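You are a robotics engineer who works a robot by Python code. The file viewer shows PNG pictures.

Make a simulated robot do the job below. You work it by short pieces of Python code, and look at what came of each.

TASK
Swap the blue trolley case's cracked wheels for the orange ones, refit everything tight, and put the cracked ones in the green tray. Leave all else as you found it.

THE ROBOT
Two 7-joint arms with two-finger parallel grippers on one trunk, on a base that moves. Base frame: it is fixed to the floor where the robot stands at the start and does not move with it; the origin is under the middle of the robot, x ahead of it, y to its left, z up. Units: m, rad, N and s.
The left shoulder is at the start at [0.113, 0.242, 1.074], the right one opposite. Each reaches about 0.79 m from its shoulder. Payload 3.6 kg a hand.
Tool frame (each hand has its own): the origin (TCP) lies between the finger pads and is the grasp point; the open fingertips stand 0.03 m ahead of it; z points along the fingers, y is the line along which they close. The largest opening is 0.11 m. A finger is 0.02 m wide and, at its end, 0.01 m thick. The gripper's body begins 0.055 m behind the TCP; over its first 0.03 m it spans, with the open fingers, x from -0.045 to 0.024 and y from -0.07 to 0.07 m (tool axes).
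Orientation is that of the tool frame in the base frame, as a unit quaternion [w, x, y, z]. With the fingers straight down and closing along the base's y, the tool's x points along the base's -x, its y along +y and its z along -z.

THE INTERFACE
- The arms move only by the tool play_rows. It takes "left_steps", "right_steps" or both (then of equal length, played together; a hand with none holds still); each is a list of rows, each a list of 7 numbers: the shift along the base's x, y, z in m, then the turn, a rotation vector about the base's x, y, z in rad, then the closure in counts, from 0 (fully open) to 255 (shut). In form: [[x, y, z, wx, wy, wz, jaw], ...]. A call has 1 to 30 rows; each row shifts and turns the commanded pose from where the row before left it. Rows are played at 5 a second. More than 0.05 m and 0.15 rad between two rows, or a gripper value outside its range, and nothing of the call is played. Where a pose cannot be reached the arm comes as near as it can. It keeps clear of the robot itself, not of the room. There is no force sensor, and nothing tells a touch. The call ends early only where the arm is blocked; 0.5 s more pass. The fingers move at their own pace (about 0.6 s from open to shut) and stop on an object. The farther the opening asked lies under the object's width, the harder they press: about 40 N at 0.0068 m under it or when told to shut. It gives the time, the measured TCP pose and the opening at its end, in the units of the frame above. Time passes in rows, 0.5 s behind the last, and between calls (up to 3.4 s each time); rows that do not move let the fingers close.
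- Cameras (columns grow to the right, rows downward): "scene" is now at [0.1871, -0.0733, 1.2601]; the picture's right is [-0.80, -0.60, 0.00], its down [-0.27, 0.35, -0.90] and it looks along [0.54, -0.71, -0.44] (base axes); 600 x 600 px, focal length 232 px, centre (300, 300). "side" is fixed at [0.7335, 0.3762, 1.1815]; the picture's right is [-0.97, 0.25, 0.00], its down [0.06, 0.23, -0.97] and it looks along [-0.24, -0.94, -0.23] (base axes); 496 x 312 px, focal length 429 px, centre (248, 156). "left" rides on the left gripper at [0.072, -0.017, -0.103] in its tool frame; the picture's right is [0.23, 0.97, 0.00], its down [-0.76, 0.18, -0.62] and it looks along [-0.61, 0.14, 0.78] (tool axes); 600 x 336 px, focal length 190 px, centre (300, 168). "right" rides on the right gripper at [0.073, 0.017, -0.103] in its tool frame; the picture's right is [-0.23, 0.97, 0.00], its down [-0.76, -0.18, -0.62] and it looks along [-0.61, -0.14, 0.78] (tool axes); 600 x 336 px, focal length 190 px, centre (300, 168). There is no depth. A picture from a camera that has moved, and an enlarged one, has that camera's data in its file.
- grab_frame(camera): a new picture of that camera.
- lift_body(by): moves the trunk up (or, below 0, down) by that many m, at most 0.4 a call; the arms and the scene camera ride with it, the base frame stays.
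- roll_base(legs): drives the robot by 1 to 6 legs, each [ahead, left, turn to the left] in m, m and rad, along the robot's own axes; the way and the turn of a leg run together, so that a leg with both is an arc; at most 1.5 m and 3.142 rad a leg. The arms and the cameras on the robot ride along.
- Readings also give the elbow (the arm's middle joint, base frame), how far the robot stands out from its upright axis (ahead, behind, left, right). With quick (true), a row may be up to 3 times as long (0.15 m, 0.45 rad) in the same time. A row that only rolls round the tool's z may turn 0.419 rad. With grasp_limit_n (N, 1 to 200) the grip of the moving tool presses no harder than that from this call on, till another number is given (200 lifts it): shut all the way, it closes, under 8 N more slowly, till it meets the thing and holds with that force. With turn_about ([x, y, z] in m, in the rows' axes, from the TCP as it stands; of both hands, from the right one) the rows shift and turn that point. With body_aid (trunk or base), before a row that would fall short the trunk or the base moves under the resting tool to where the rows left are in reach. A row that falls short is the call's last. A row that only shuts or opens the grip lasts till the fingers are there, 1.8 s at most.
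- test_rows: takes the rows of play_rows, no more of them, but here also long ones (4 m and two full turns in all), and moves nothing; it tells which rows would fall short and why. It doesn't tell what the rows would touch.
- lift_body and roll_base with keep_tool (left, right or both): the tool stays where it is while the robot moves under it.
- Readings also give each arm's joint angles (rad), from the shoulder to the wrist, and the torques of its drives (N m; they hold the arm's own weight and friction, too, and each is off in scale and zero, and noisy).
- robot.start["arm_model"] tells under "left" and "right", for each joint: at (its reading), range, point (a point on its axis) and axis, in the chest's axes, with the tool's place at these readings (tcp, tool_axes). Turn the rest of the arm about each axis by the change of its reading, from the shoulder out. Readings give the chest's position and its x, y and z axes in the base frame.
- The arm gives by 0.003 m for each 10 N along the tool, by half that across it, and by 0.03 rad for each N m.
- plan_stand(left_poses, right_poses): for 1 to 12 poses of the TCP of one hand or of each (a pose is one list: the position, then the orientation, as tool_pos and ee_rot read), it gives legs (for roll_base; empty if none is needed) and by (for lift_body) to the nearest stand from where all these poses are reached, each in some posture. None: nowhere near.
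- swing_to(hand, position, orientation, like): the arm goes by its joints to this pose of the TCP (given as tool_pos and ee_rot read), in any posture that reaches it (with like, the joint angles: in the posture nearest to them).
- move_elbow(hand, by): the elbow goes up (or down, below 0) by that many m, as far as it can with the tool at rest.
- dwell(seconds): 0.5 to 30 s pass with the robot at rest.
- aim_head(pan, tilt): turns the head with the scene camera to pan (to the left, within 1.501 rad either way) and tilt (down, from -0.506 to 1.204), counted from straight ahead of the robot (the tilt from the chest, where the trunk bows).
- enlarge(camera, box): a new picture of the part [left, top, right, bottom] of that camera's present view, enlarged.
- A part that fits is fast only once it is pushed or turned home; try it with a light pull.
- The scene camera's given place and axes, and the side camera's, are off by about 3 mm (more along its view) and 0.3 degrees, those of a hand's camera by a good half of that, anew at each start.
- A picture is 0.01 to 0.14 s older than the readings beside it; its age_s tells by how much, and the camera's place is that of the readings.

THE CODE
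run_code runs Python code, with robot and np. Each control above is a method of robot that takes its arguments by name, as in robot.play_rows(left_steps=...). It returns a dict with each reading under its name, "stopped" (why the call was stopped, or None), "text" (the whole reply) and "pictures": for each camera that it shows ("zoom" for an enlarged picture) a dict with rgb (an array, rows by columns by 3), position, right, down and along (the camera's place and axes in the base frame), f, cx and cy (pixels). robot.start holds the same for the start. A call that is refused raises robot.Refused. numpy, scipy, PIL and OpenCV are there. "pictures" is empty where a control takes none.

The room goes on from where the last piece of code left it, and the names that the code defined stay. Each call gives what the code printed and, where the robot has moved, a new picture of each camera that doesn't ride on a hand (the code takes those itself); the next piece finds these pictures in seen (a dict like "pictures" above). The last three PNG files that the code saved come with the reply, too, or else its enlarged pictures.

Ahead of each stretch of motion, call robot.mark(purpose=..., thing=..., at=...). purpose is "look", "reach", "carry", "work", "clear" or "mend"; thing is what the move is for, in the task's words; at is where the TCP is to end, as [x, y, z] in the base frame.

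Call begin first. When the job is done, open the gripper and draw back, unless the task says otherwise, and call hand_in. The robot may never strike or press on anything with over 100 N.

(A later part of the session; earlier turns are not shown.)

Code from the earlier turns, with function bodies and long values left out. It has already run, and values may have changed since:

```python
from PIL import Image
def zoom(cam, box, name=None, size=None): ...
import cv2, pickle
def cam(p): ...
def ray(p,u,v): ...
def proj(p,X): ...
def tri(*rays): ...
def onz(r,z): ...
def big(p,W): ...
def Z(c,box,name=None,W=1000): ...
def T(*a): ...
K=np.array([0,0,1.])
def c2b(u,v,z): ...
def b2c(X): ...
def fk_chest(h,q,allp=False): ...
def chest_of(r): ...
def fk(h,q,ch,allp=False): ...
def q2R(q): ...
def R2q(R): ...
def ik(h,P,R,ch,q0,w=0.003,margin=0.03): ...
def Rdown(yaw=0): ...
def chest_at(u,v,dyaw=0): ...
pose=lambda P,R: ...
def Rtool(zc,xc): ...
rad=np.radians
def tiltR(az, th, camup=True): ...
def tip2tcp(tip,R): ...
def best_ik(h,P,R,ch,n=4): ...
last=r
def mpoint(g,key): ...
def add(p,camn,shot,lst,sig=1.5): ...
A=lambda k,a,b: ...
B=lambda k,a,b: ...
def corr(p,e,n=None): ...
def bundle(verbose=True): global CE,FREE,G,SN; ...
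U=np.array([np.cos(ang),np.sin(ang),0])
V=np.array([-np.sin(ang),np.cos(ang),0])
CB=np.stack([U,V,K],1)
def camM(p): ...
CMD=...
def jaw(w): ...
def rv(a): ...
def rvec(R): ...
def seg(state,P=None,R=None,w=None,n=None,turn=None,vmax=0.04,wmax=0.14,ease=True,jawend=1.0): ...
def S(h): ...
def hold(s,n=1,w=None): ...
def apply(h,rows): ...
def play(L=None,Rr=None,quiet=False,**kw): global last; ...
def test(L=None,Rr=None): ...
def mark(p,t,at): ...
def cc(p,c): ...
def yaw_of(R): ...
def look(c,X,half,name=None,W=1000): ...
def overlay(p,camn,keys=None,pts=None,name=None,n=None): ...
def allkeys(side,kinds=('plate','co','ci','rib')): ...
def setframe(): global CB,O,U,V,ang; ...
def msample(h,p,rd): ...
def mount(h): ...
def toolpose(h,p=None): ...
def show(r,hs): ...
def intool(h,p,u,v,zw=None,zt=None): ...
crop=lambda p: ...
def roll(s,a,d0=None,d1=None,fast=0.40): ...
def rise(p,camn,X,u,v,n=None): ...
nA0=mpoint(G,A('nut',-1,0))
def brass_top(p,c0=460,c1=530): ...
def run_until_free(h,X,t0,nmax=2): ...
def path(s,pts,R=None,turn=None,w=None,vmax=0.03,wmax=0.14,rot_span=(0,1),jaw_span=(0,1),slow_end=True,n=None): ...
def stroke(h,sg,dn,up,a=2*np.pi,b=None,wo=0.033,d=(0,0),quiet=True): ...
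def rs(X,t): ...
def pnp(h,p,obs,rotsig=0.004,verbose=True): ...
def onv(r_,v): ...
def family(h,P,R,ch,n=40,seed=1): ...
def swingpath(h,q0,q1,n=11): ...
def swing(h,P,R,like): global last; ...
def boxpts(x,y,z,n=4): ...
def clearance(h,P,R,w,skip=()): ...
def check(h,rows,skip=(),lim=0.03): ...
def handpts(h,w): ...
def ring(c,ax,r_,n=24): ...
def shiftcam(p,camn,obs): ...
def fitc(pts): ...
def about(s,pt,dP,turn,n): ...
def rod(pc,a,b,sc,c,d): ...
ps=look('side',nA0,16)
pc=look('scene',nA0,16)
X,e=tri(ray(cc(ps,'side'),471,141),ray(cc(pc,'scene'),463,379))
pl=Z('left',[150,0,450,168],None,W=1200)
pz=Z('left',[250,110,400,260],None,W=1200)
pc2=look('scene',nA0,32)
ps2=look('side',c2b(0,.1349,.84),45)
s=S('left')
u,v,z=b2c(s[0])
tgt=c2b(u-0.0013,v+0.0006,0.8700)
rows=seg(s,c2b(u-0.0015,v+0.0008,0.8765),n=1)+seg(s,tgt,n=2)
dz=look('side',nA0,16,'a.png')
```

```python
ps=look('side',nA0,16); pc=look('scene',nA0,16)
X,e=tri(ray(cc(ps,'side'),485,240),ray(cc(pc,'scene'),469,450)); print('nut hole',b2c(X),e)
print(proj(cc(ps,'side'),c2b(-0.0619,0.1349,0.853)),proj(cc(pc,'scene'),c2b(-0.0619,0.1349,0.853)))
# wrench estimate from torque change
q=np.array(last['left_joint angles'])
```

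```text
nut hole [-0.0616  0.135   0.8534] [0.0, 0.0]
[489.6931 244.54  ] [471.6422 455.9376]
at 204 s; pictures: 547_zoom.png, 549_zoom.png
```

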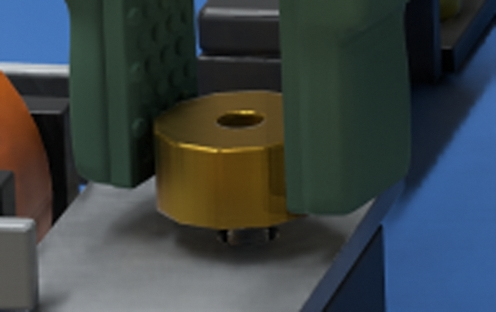

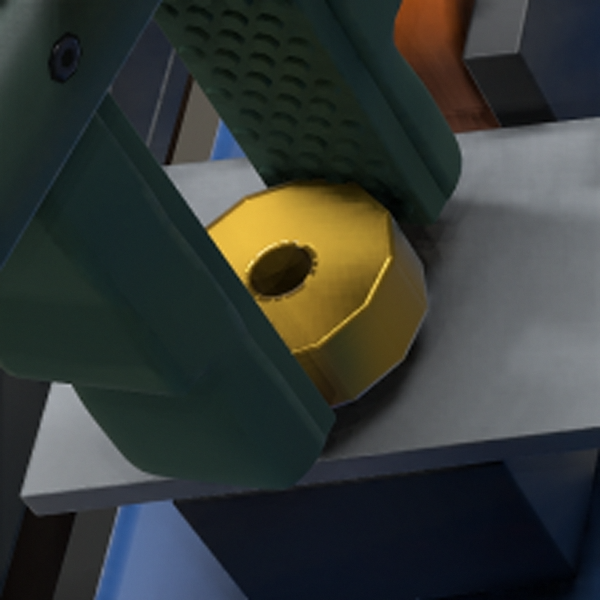

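```python
def lat(h,r=None,lever=0.03,base=(0.05,0.04)):
    """side force on the tool (case frame), from wrist torques 5 and 6"""
    r=r or last; q=np.array(r[h+'_joint angles']); ch=(np.array(r['chest position']),np.array(r['chest axes']).T)
    def pt(q):
        P,R=fk(h,q,ch); return P+R[:,2]*lever
    J=np.stack([(pt(q+1e-4*np.eye(7)[i])-pt(q))/1e-4 for i in (4,5)])
    t=np.array(r[h+'_joint torques'])[4:6]-base
    return np.round(-np.linalg.solve((J@CB)[:,:2],t),1)
print('side force',lat('left'))
s=S('left'); mark('work','nut of the left wheel plate',s[0]-K*0.002)
rows=seg(s,s[0]+U*0.0004-K*0.0015,n=1)+roll(s,-2*np.pi,d0=[0,0,-0.0005])
play(rows); print('side force',lat('left'))
rs(nA0,259);
```

```text
side force [-1.7 -2.6]
t=207.8 left uvz [-0.0625  0.1357  0.8707] read [-0.0626  0.1352  0.8708] err mm [ 0.  -0.8  2.7] mrad [-6. -2.  1.] open 0.0238 
     q [1.506, 0.614, -1.222, 1.963, 2.203, -2.272, -2.99] tq [13.09, 2.68, 5.58, 0.55, 0.01, -0.63, -0.17]
side force [ 1.8 -4.6]
rise 2.62
at 208 s; pictures: scene, side, a.png
```

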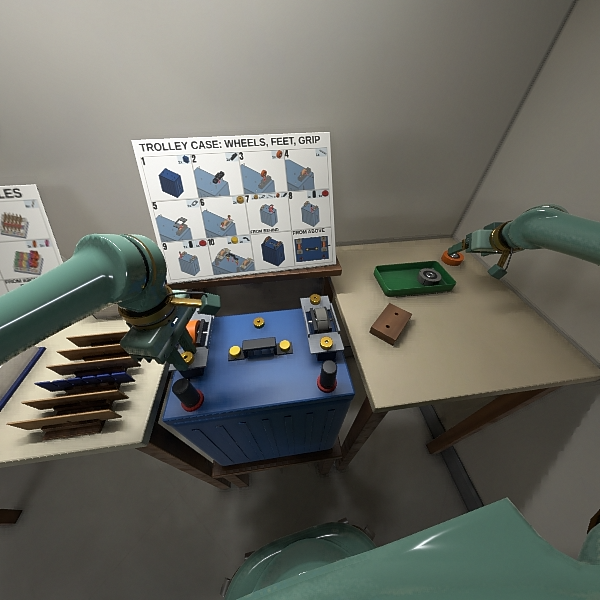

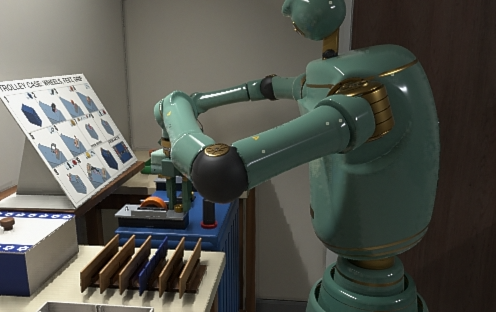

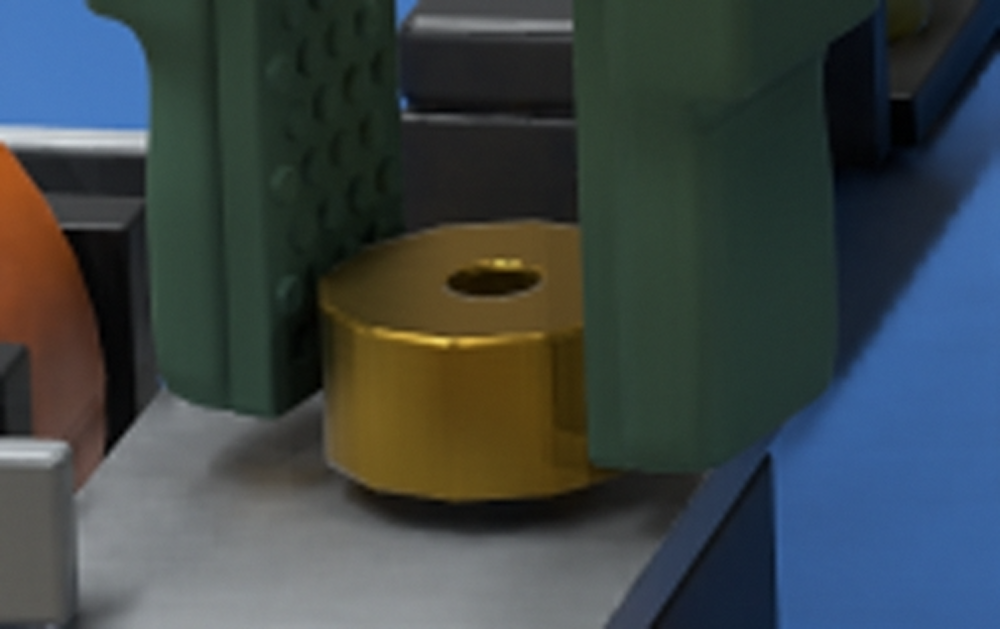

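```python
print(last['left_elbow'])
s=S('left'); mark('work','nut of the left wheel plate',s[0]-K*0.001)
stroke('left',-1,0.0003,-0.0008); print('side force',lat('left'),last['left_elbow']); rs(nA0,259)
```

```text
[0.613, -0.2646, 0.9954]
t=216.7 left uvz [-0.0632  0.1361  0.8686] read [-0.0616  0.1365  0.869 ] err mm [-0.7 -0.4  1.1] mrad [1. 1. 2.] open 0.0241 
     q [1.506, 0.613, -1.227, 1.96, 2.201, -2.274, -2.988] tq [13.88, 0.88, 6.92, 0.7, 0.16, -0.04, -0.17]
side force [ 0.9 -0.9] [0.6098, -0.2663, 0.9977]
rise 1.62
at 217 s; pictures: scene, side, a.png
```

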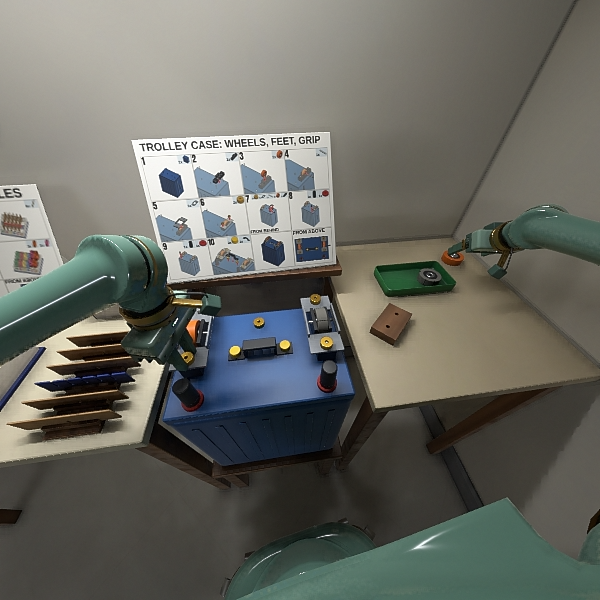

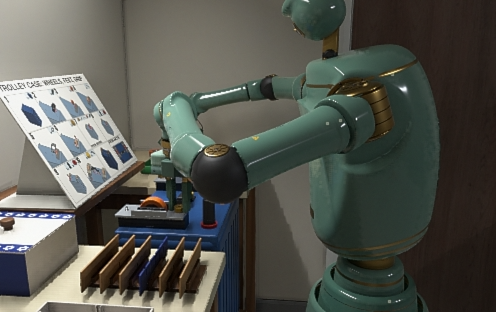

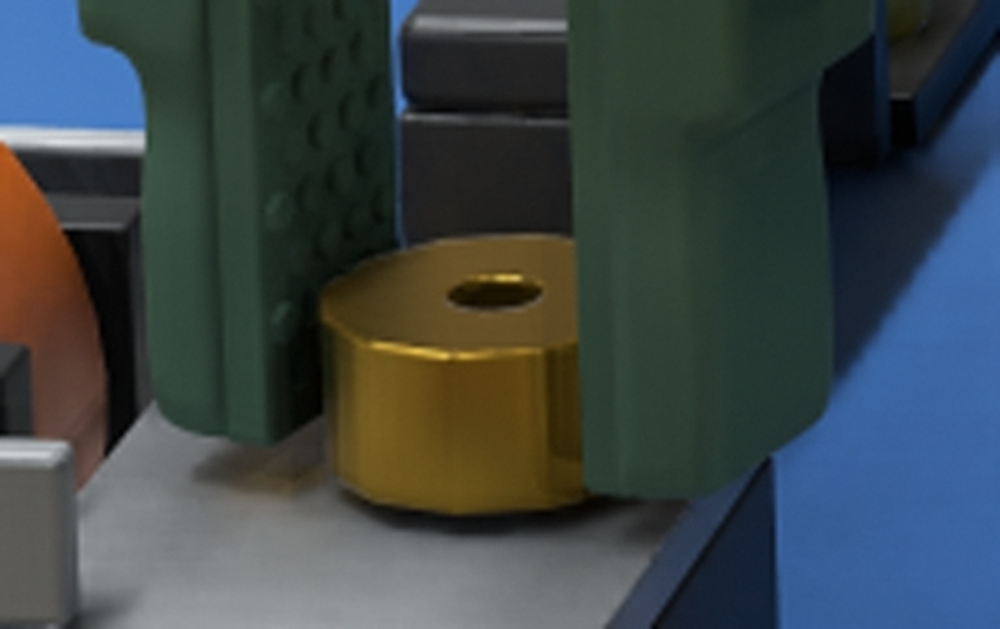

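```python
s=S('left'); mark('work','nut of the left wheel plate',s[0]-K*0.0012)
stroke('left',-1,0.0003,-0.0007,a=rad(330),b=rad(360),d=(0.0003,-0.0003)); print('side force',lat('left'),last['left_elbow']); r_=rs(nA0,259)
if 0.5<r_<0.95:
    stroke('left',-1,0.0,-0.0005,a=rad(165),b=rad(330)); print('side force',lat('left'),last['left_elbow']); r_=rs(nA0,259)
```

```text
t=225.3 left uvz [-0.0615  0.1356  0.868 ] read [-0.0615  0.1356  0.8676] err mm [ 0.7 -0.6  0.9] mrad [ 1.  0. -8.] open 0.0239 
     q [1.576, 0.63, -1.316, 1.962, 2.171, -2.166, -2.525] tq [14.34, 2.63, 6.99, -0.07, -0.08, -0.82, -0.15]
side force [ 1.6 -5.4] [0.6138, -0.2601, 1.0137]
rise 0.77
t=232.1 left uvz [-0.0623  0.1339  0.8694] read [-0.061   0.1338  0.8688] err mm [-0.1 -2.3  2.8] mrad [-0.  0. -3.] open 0.0238 
     q [1.972, 0.637, -1.778, 1.963, 2.14, -1.693, 0.136] tq [14.59, 1.49, 6.22, -2.25, -0.46, -0.79, -0.17]
side force [-0.8 -4.3] [0.6237, -0.2603, 1.1019]
rise 1.23
at 232 s; pictures: scene, side, a.png
```

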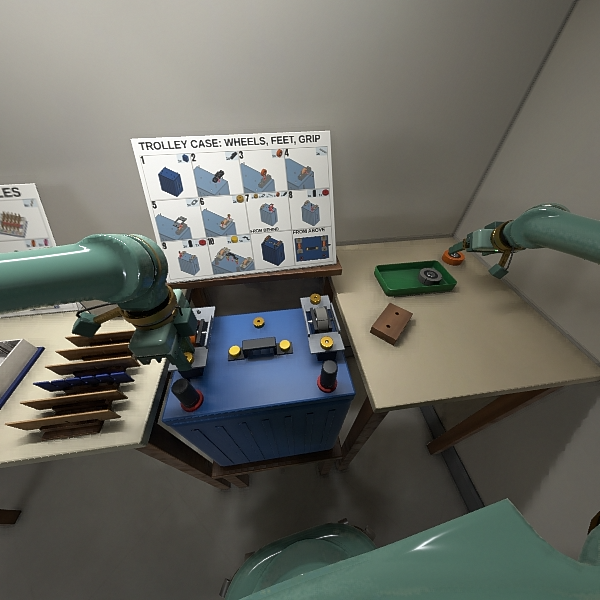

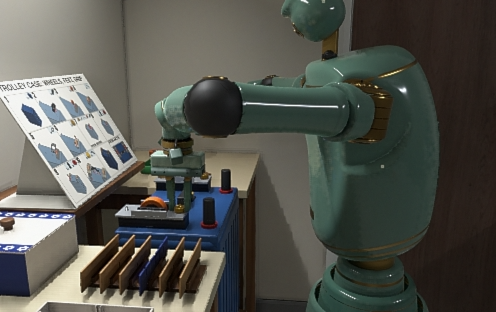

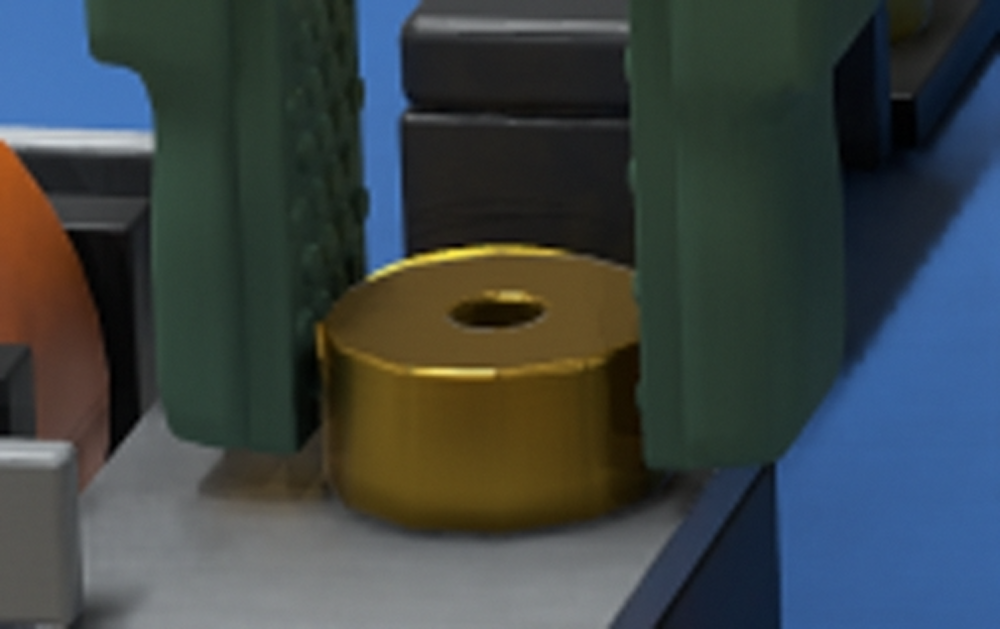

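```python
rs(nA0,259)
ps=look('side',nA0,16); print(proj(cc(ps,'side'),nA0))
look('scene',nA0,16,'b.png');
show(last,['left'])
```

```text
rise 1.23
[492.5099 318.4753]
t=232.1 left uvz [-0.0623  0.1339  0.8694] read [-0.061   0.1338  0.8688] err mm [-0.1 -2.3  2.8] mrad [-0.  0. -3.] open 0.0238 
     q [1.972, 0.637, -1.778, 1.963, 2.14, -1.693, 0.136] tq [14.59, 1.49, 6.22, -2.25, -0.46, -0.79, -0.17]
at 232 s; pictures: a.png, b.png
```

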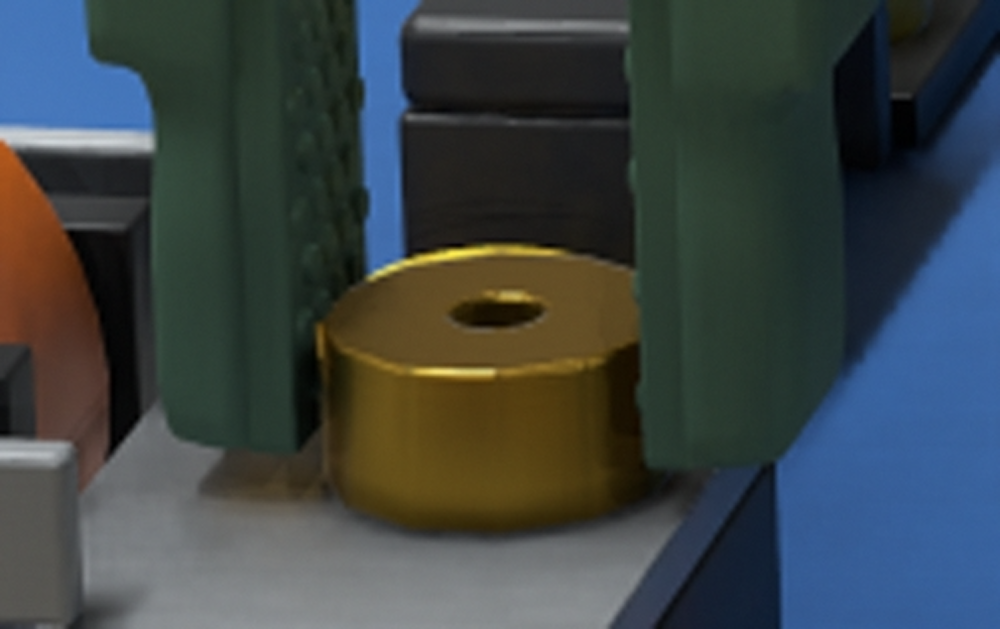

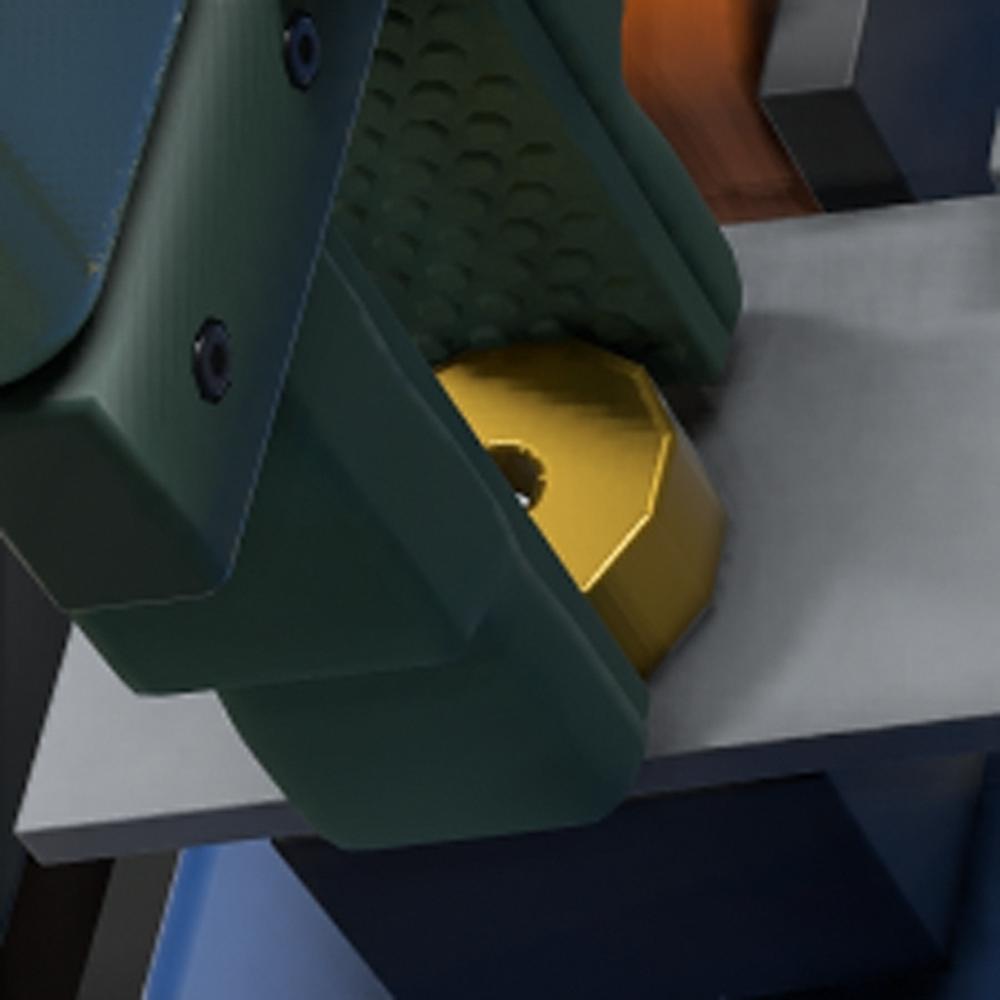

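```python
def nutturn(h,deg,n=None,dz=0):
    s=S(h); n=n or int(np.ceil(abs(rad(deg))/0.14))
    rows=seg(s,s[0]+K*dz,turn=[0,0,rad(deg)],n=n,ease=False)
    r=play(**{'L' if h=='left' else 'Rr':rows},quiet=True)
    P,R=toolpose(h); e=(CB.T@rvec(R@CMD[h][1].T)*1000)[2]
    print(f"yaw {np.degrees(yaw_of(CMD[h][1])):.0f} lag mrad {e:.0f} tq7 {r[h+'_joint torques'][6]} open {r[h+'_opening']} q7 {r[h+'_joint angles'][6]} side {lat(h)}")
    return e,r[h+'_joint torques'][6],r[h+'_opening']
mark('work','nut of the left wheel plate',CMD['left'][0])
for dg in (-40,-24,-16,-16,-16):
    e,t,o=nutturn('left',dg)
    if abs(t+0.15)>0.2 or e>14 or o>0.0246: break
look('side',nA0,16,'a.png'); Z('left',[250,110,400,260],'b.png',W=1200);
```

```text
yaw -130 lag mrad -6 tq7 -0.17 open 0.0238 q7 -0.51 side [-2.3 -5.2]
yaw -154 lag mrad -3 tq7 -0.15 open 0.0238 q7 -0.899 side [-1.7 -3.1]
yaw -170 lag mrad 1 tq7 -0.17 open 0.0238 q7 -1.155 side [-3.3 -2.8]
yaw 174 lag mrad 0 tq7 -0.13 open 0.0238 q7 -1.414 side [-1.9  0.1]
yaw 158 lag mrad 3 tq7 -0.16 open 0.0238 q7 -1.667 side [-2.3  0.4]
at 236 s; pictures: scene, side, a.png, b.png
```

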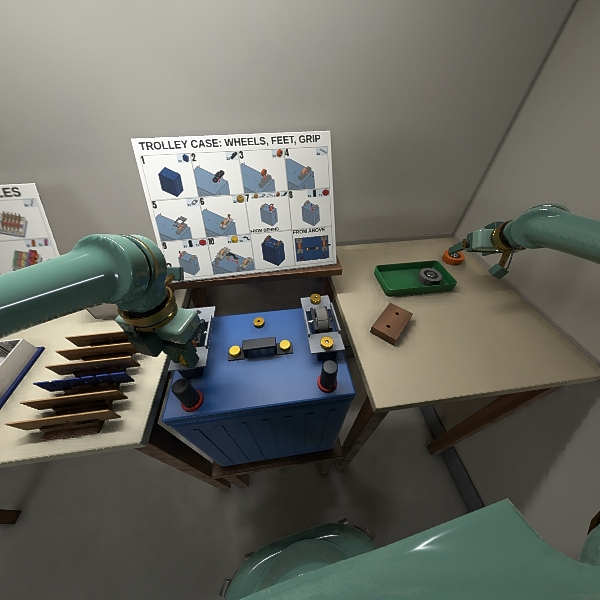

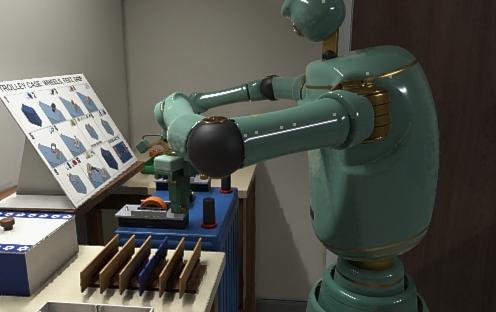

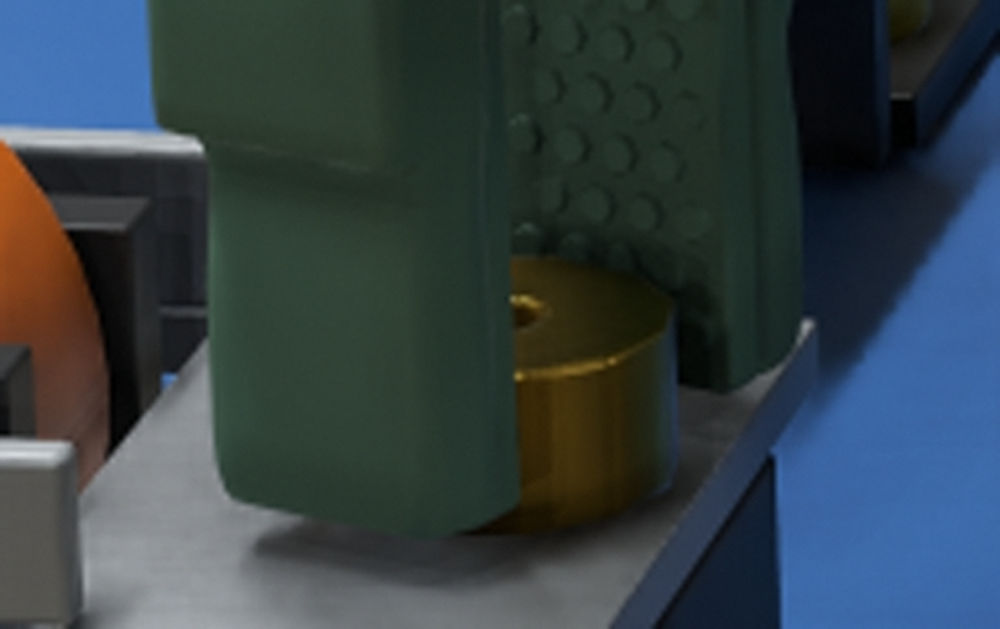

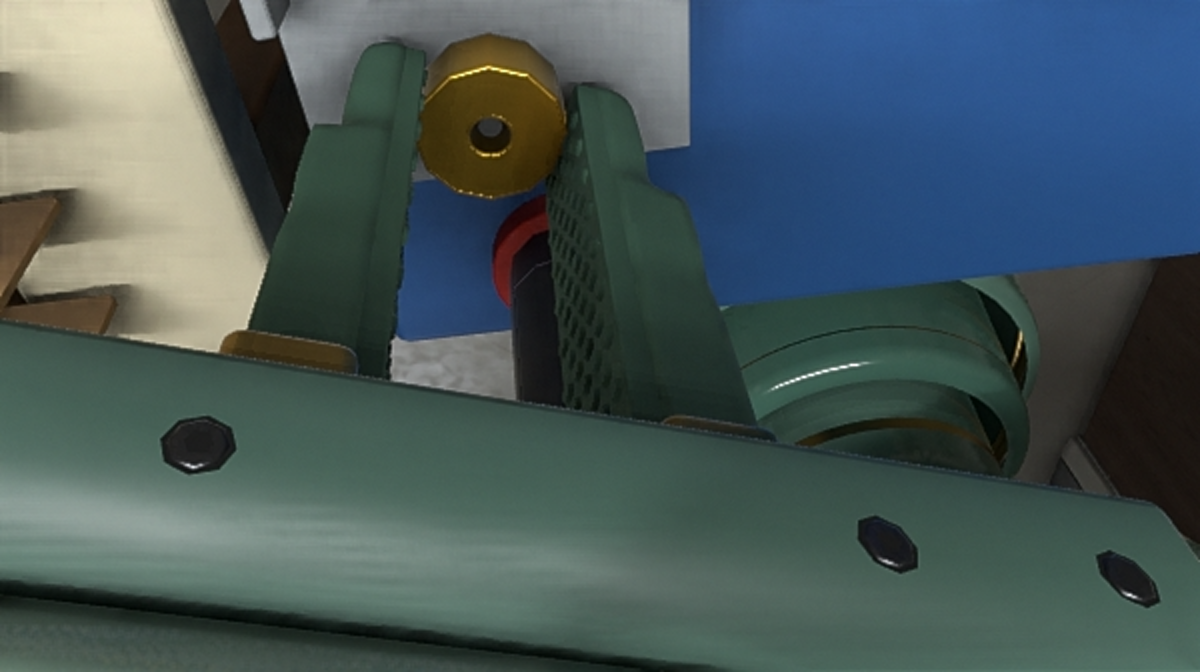

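```python
for dg in (-32,-24,-24):
    e,t,o=nutturn('left',dg)
    if abs(t+0.15)>0.2 or e>14 or o>0.0246: break
look('side',nA0,16,'a.png'); Z('left',[250,110,400,260],'b.png',W=1200);
```

```text
yaw 126 lag mrad 4 tq7 -0.19 open 0.0238 q7 -2.178 side [-2.3  2.1]
yaw 102 lag mrad 4 tq7 -0.2 open 0.0238 q7 -2.557 side [-1.9 -0.6]
yaw 78 lag mrad 4 tq7 -0.13 open 0.0238 q7 -2.936 side [-1.5  1. ]
at 239 s; pictures: scene, side, a.png, b.png
```

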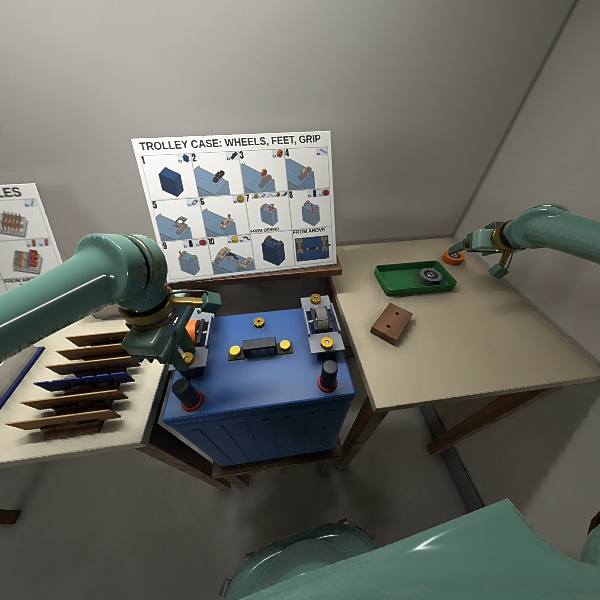

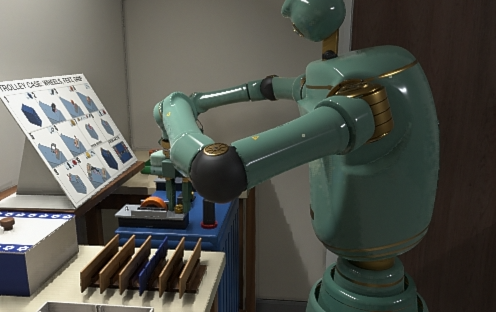

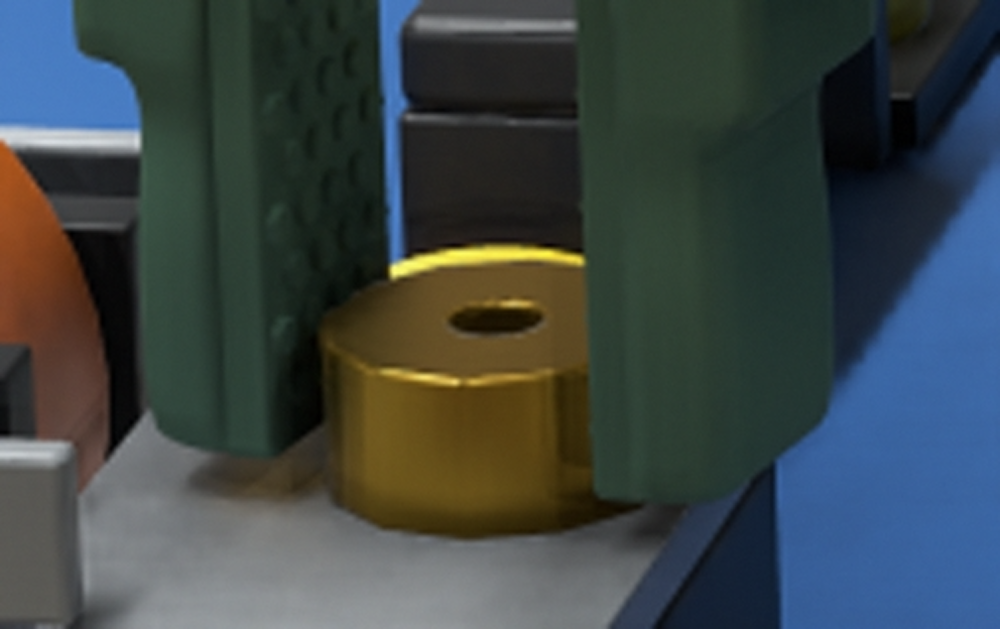

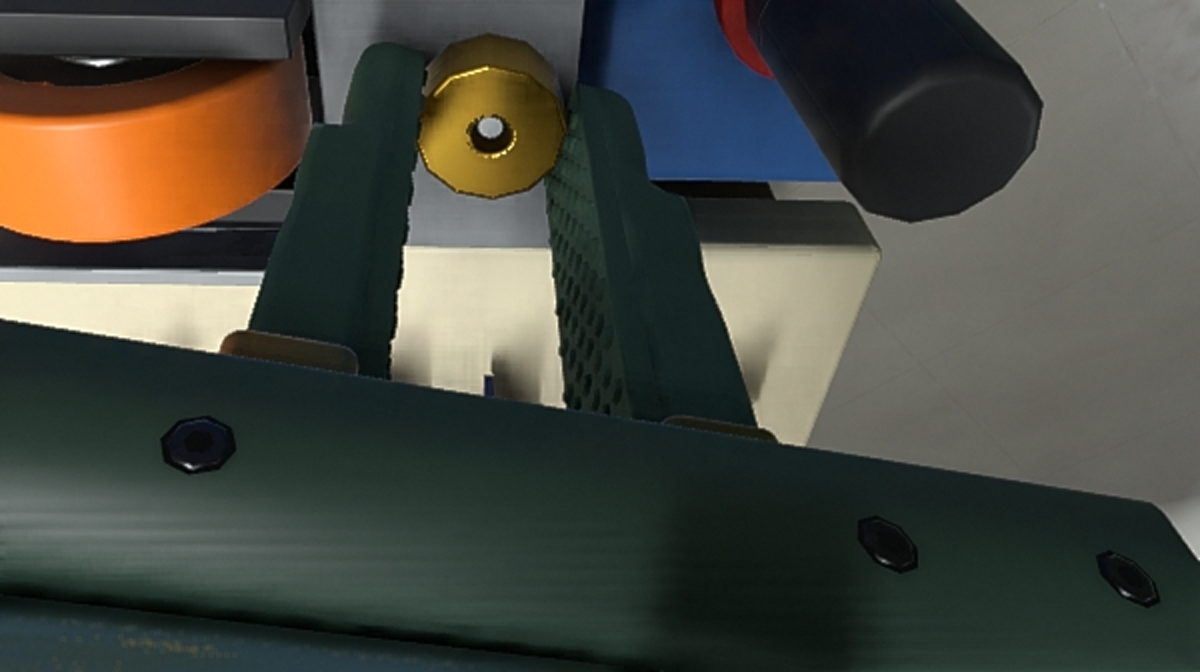

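```python
s=S('left'); rows=hold(s,1,w=0.033)+roll(s,rad(210),d0=K*-0.0003); play(rows,quiet=True)
s=S('left'); play(hold(s,1,w=0.016),quiet=True)
for dg in (-24,-16,-16,-16,-16,-16):
    e,t,o=nutturn('left',dg)
    if abs(t+0.15)>0.2 or e>14 or o>0.0246: break
look('side',nA0,16,'a.png'); Z('left',[250,110,400,260],'b.png',W=1200);
```

```text
yaw -96 lag mrad 11 tq7 -0.24 open 0.0241 q7 0.042 side [-1.6 -3.3]
yaw -112 lag mrad 8 tq7 -0.42 open 0.0241 q7 -0.222 side [-1.7 -3. ]
at 245 s; pictures: scene, side, a.png, b.png
```

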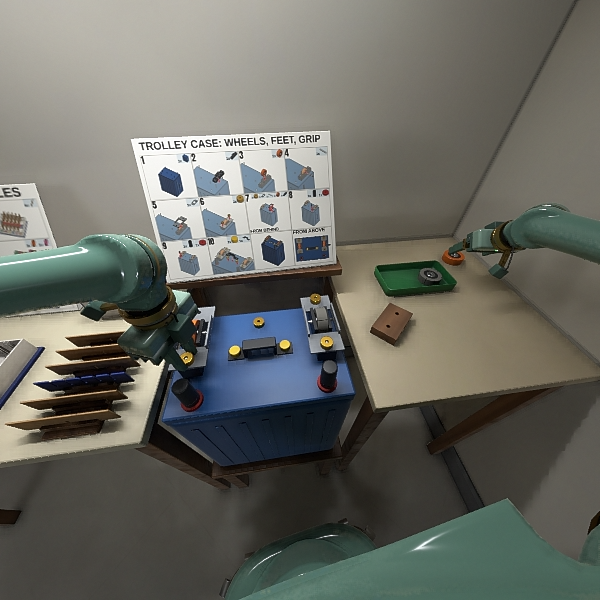

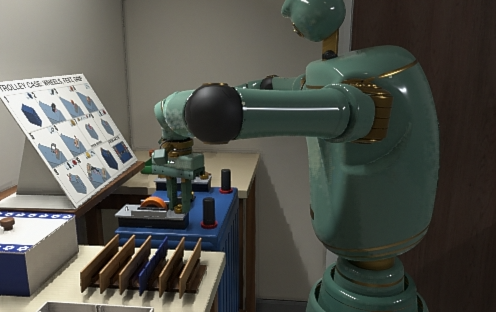

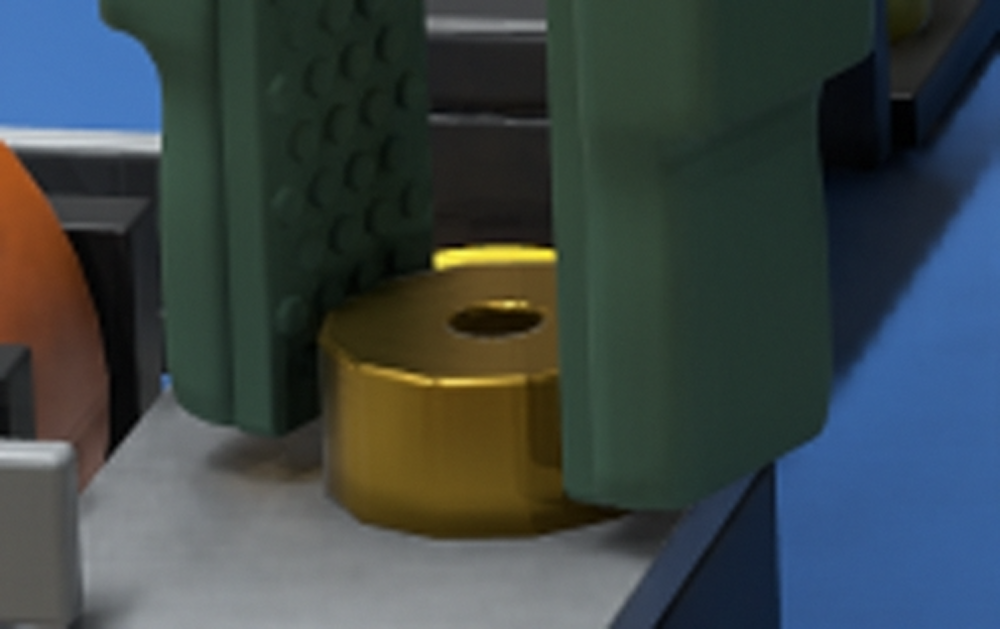

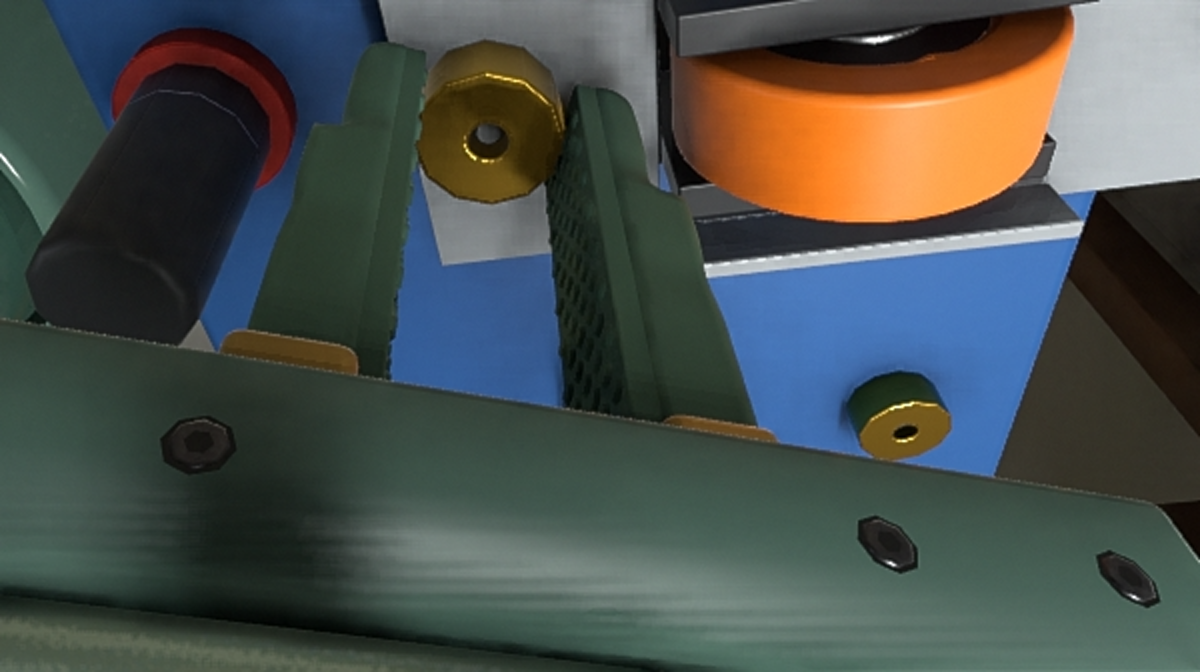

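```python
for dg in (-8,-8,-8,-8):
    e,t,o=nutturn('left',dg)
    if abs(t+0.15)>0.7 or e>30 or o>0.0246: break
look('side',nA0,16,'a.png'); Z('left',[250,110,400,260],'b.png',W=1200);
```

```text
yaw -120 lag mrad 13 tq7 -0.45 open 0.0241 q7 -0.349 side [ 0.7 -3.7]
yaw -128 lag mrad 15 tq7 -0.48 open 0.0241 q7 -0.469 side [ 1.3 -2.1]
yaw -136 lag mrad 13 tq7 -0.42 open 0.0246 q7 -0.602 side [ 1.4 -2.2]
yaw -144 lag mrad 6 tq7 -0.32 open 0.0244 q7 -0.738 side [ 4.6 -2.8]
at 247 s; pictures: scene, side, a.png, b.png
```

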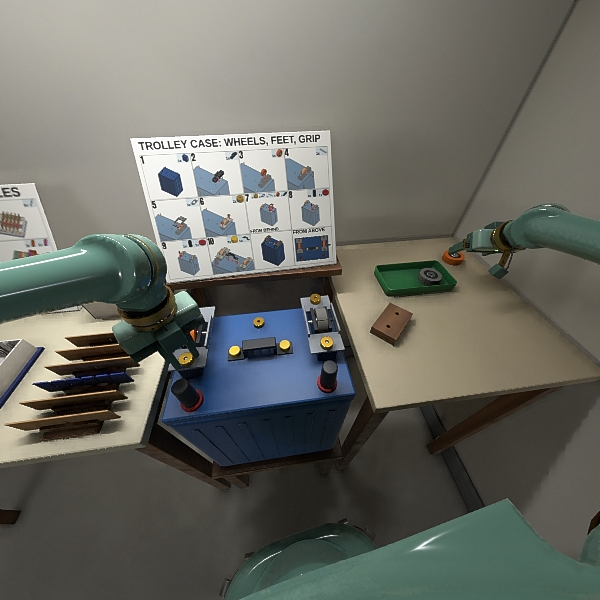

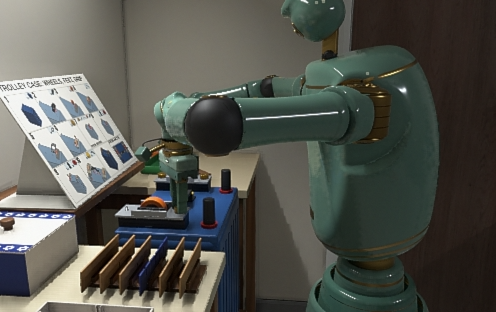

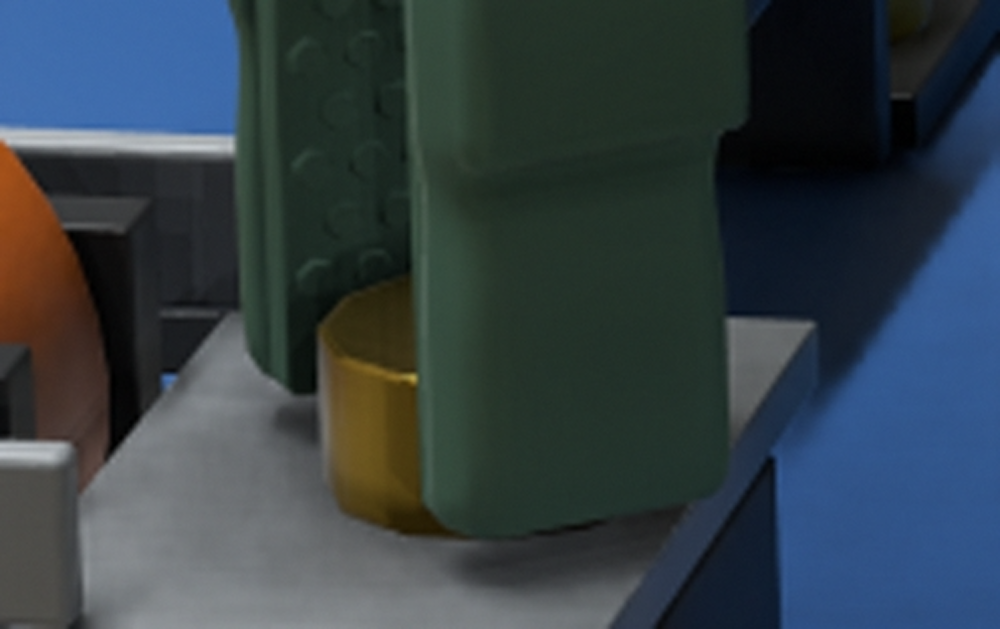

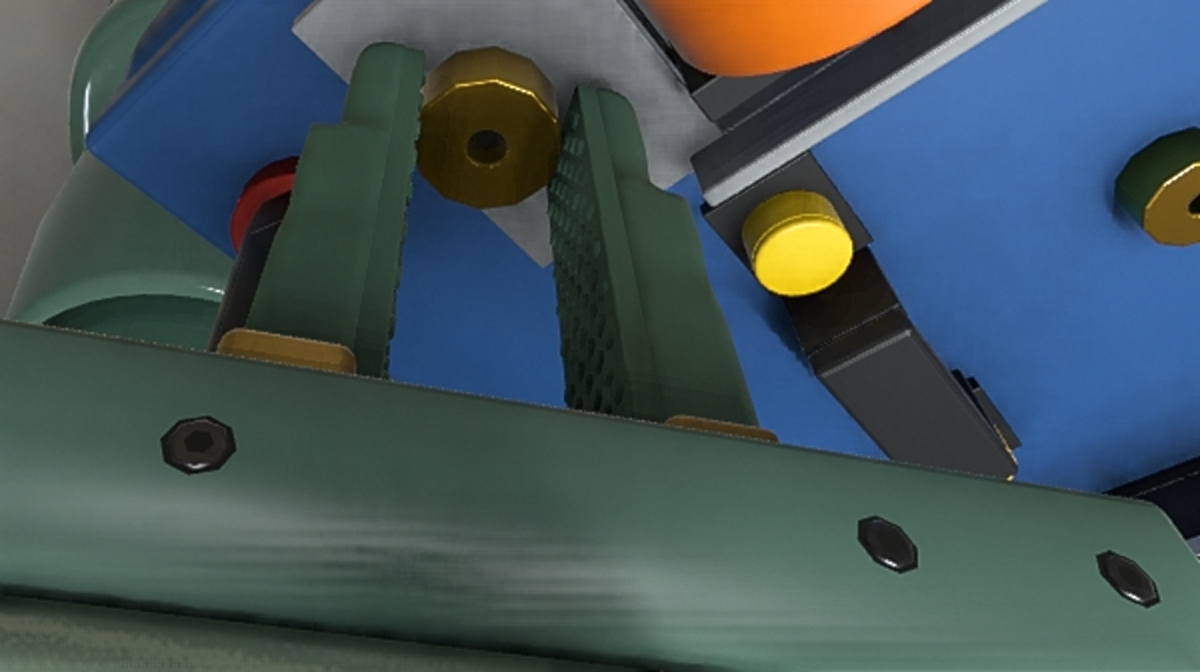

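```python
def nutrect(cam,X,half=0.018,N=600,name=None,box=None):
    p0=robot.grab_frame(camera=cam)['pictures'][cam]; pc=cc(p0,cam); u,v=proj(pc,X); r=pc['f']*half*1.3/np.linalg.norm(X-pc['position'])
    H,W=p0['rgb'].shape[:2]; hx=max(r*W/H,W/12); hy=hx*H/W
    p=cc(Z(cam,[u-hx,v-hy,u+hx,v+hy],None,1400),cam)
    g=np.linspace(half,-half,N); Pn=X+g[:,None,None]*U+g[None,:,None]*V
    uv=proj(p,Pn.reshape(-1,3)).reshape(N,N,2).astype(np.float32)
    im=cv2.remap(p['rgb'],uv[...,0],uv[...,1],cv2.INTER_CUBIC)
    im=(255*(im/255.)**0.7).astype(np.uint8)
    if name: Image.fromarray(im).save(name)
    return im
im1=nutrect('left',nA0,name='a.png')
```

```text
at 247 s; pictures: a.png
```

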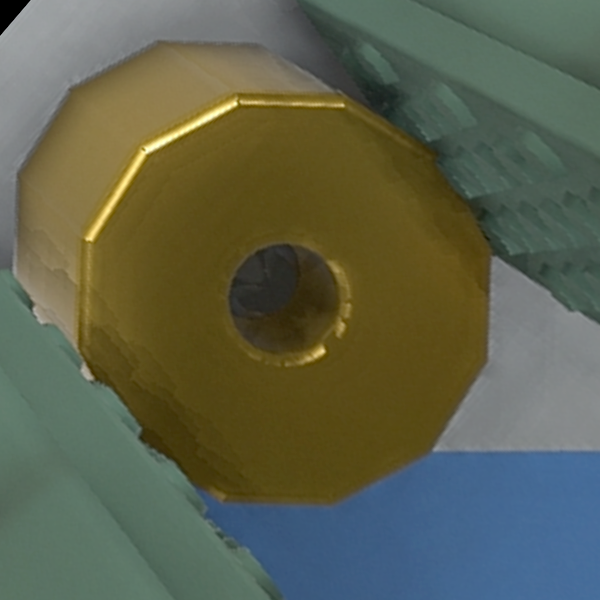

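```python
s=S('left'); s[2]=255.; rows=seg(s,turn=[0,0,rad(-19)],n=3,ease=False); play(rows); print(lat('left'))
im2=nutrect('left',nA0,name='a.png')
```

```text
t=248.0 left uvz [-0.062   0.1357  0.8686] read [-0.0613  0.1359  0.8671] err mm [ 0.2 -0.5  2.3] mrad [ 1. -3. 14.] open 0.0245 
     q [1.817, 0.654, -1.593, 1.965, 2.14, -1.873, -1.038] tq [12.83, 1.03, 6.31, 0.3, 0.05, -0.37, -0.45]
[ 1.  -2.4]
at 248 s; pictures: scene, side, a.png
```

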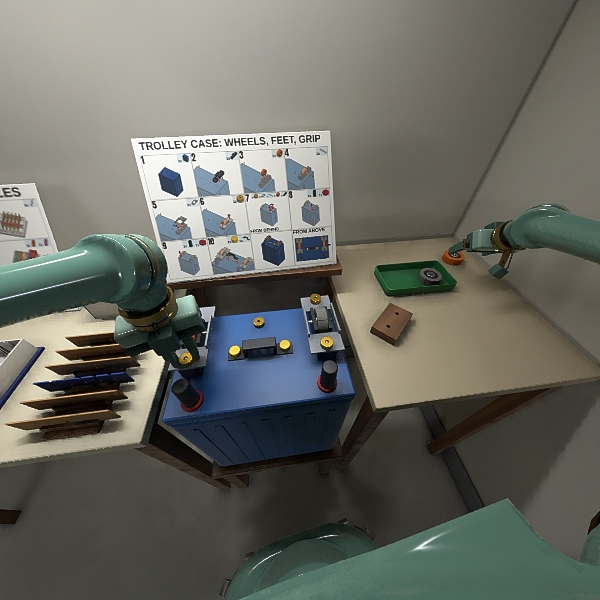

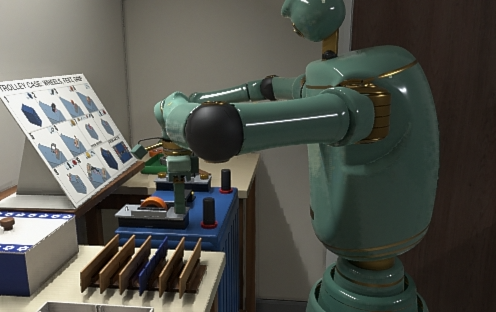

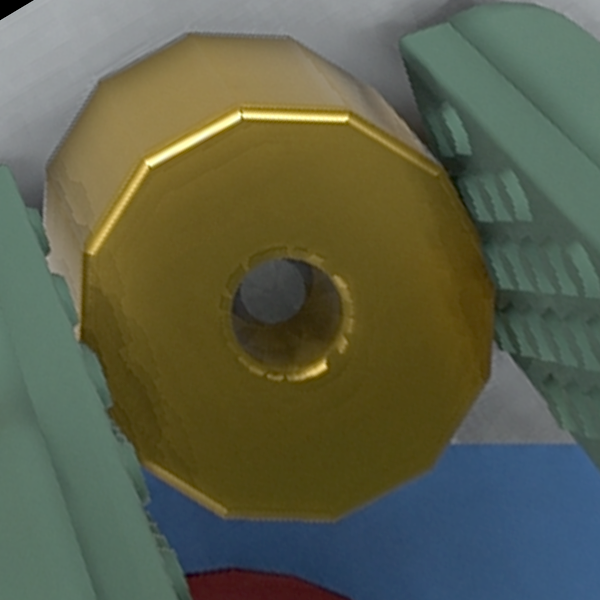

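```python
n2=c2b(0.037,0.003,0.8135)
nutrect('scene',n2,name='a.png')
ps=look('side',c2b(0.0619,0.1349,0.8445),16,'b.png'); print(proj(cc(ps,'side'),c2b(0.0619,0.1349,0.8445)),proj(cc(ps,'side'),c2b(0.0619,0.1349,0.8351)))
nutrect('scene',c2b(0.0619,0.1349,0.8445),name='c.png');
```

```text
[489.989  324.5975] [498.3823 446.2289]
at 248 s; pictures: a.png, b.png, c.png
```

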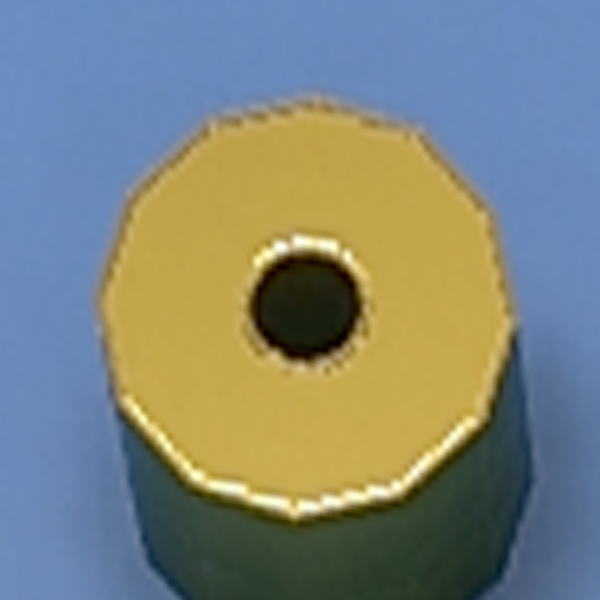

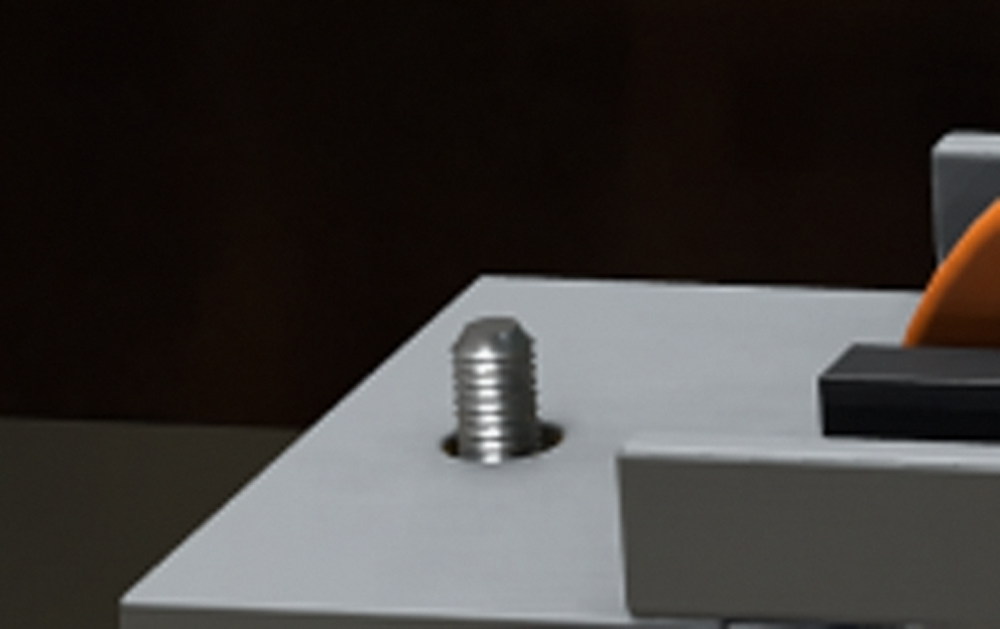

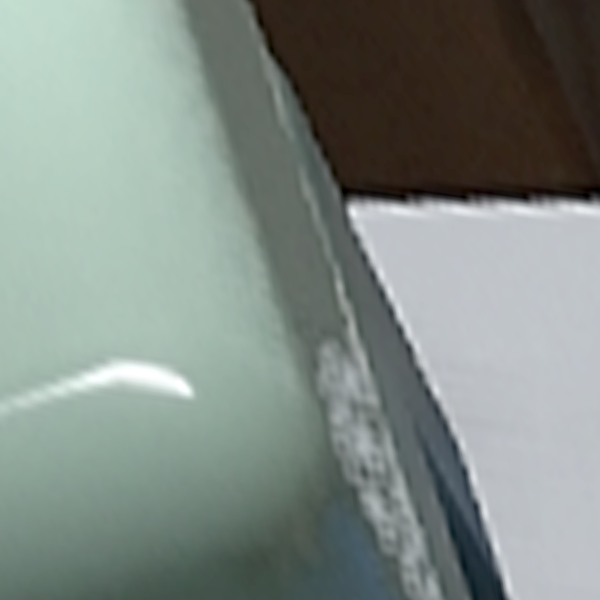

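```python
n2=c2b(0.0366,0.0026,0.8135)
s=S('left'); tgt=c2b(0.0366+0.0002,0.0026+0.0014,0.846)
y0=np.degrees(yaw_of(s[1])); print(y0)
rows=hold(s,1,w=0.036)
rows+=path(s,[c2b(-0.062,0.134,0.895),c2b(-0.045,0.075,0.905),c2b(0.02,0.012,0.89),c2b(0.0368,0.004,0.868),tgt],turn=[0,0,rad(103-y0)],rot_span=(0.1,0.92),vmax=0.03,wmax=0.40)
print(len(rows),check('left',rows,skip=('case',)))
print(test(rows))
```

```text
-163.00000000000045
17 {'hA': (0.0, 0), 'footA': (0.027, 3), 'handle': (0.025, 16)}
every row is in reach
at 248 s; pictures: scene, side
```

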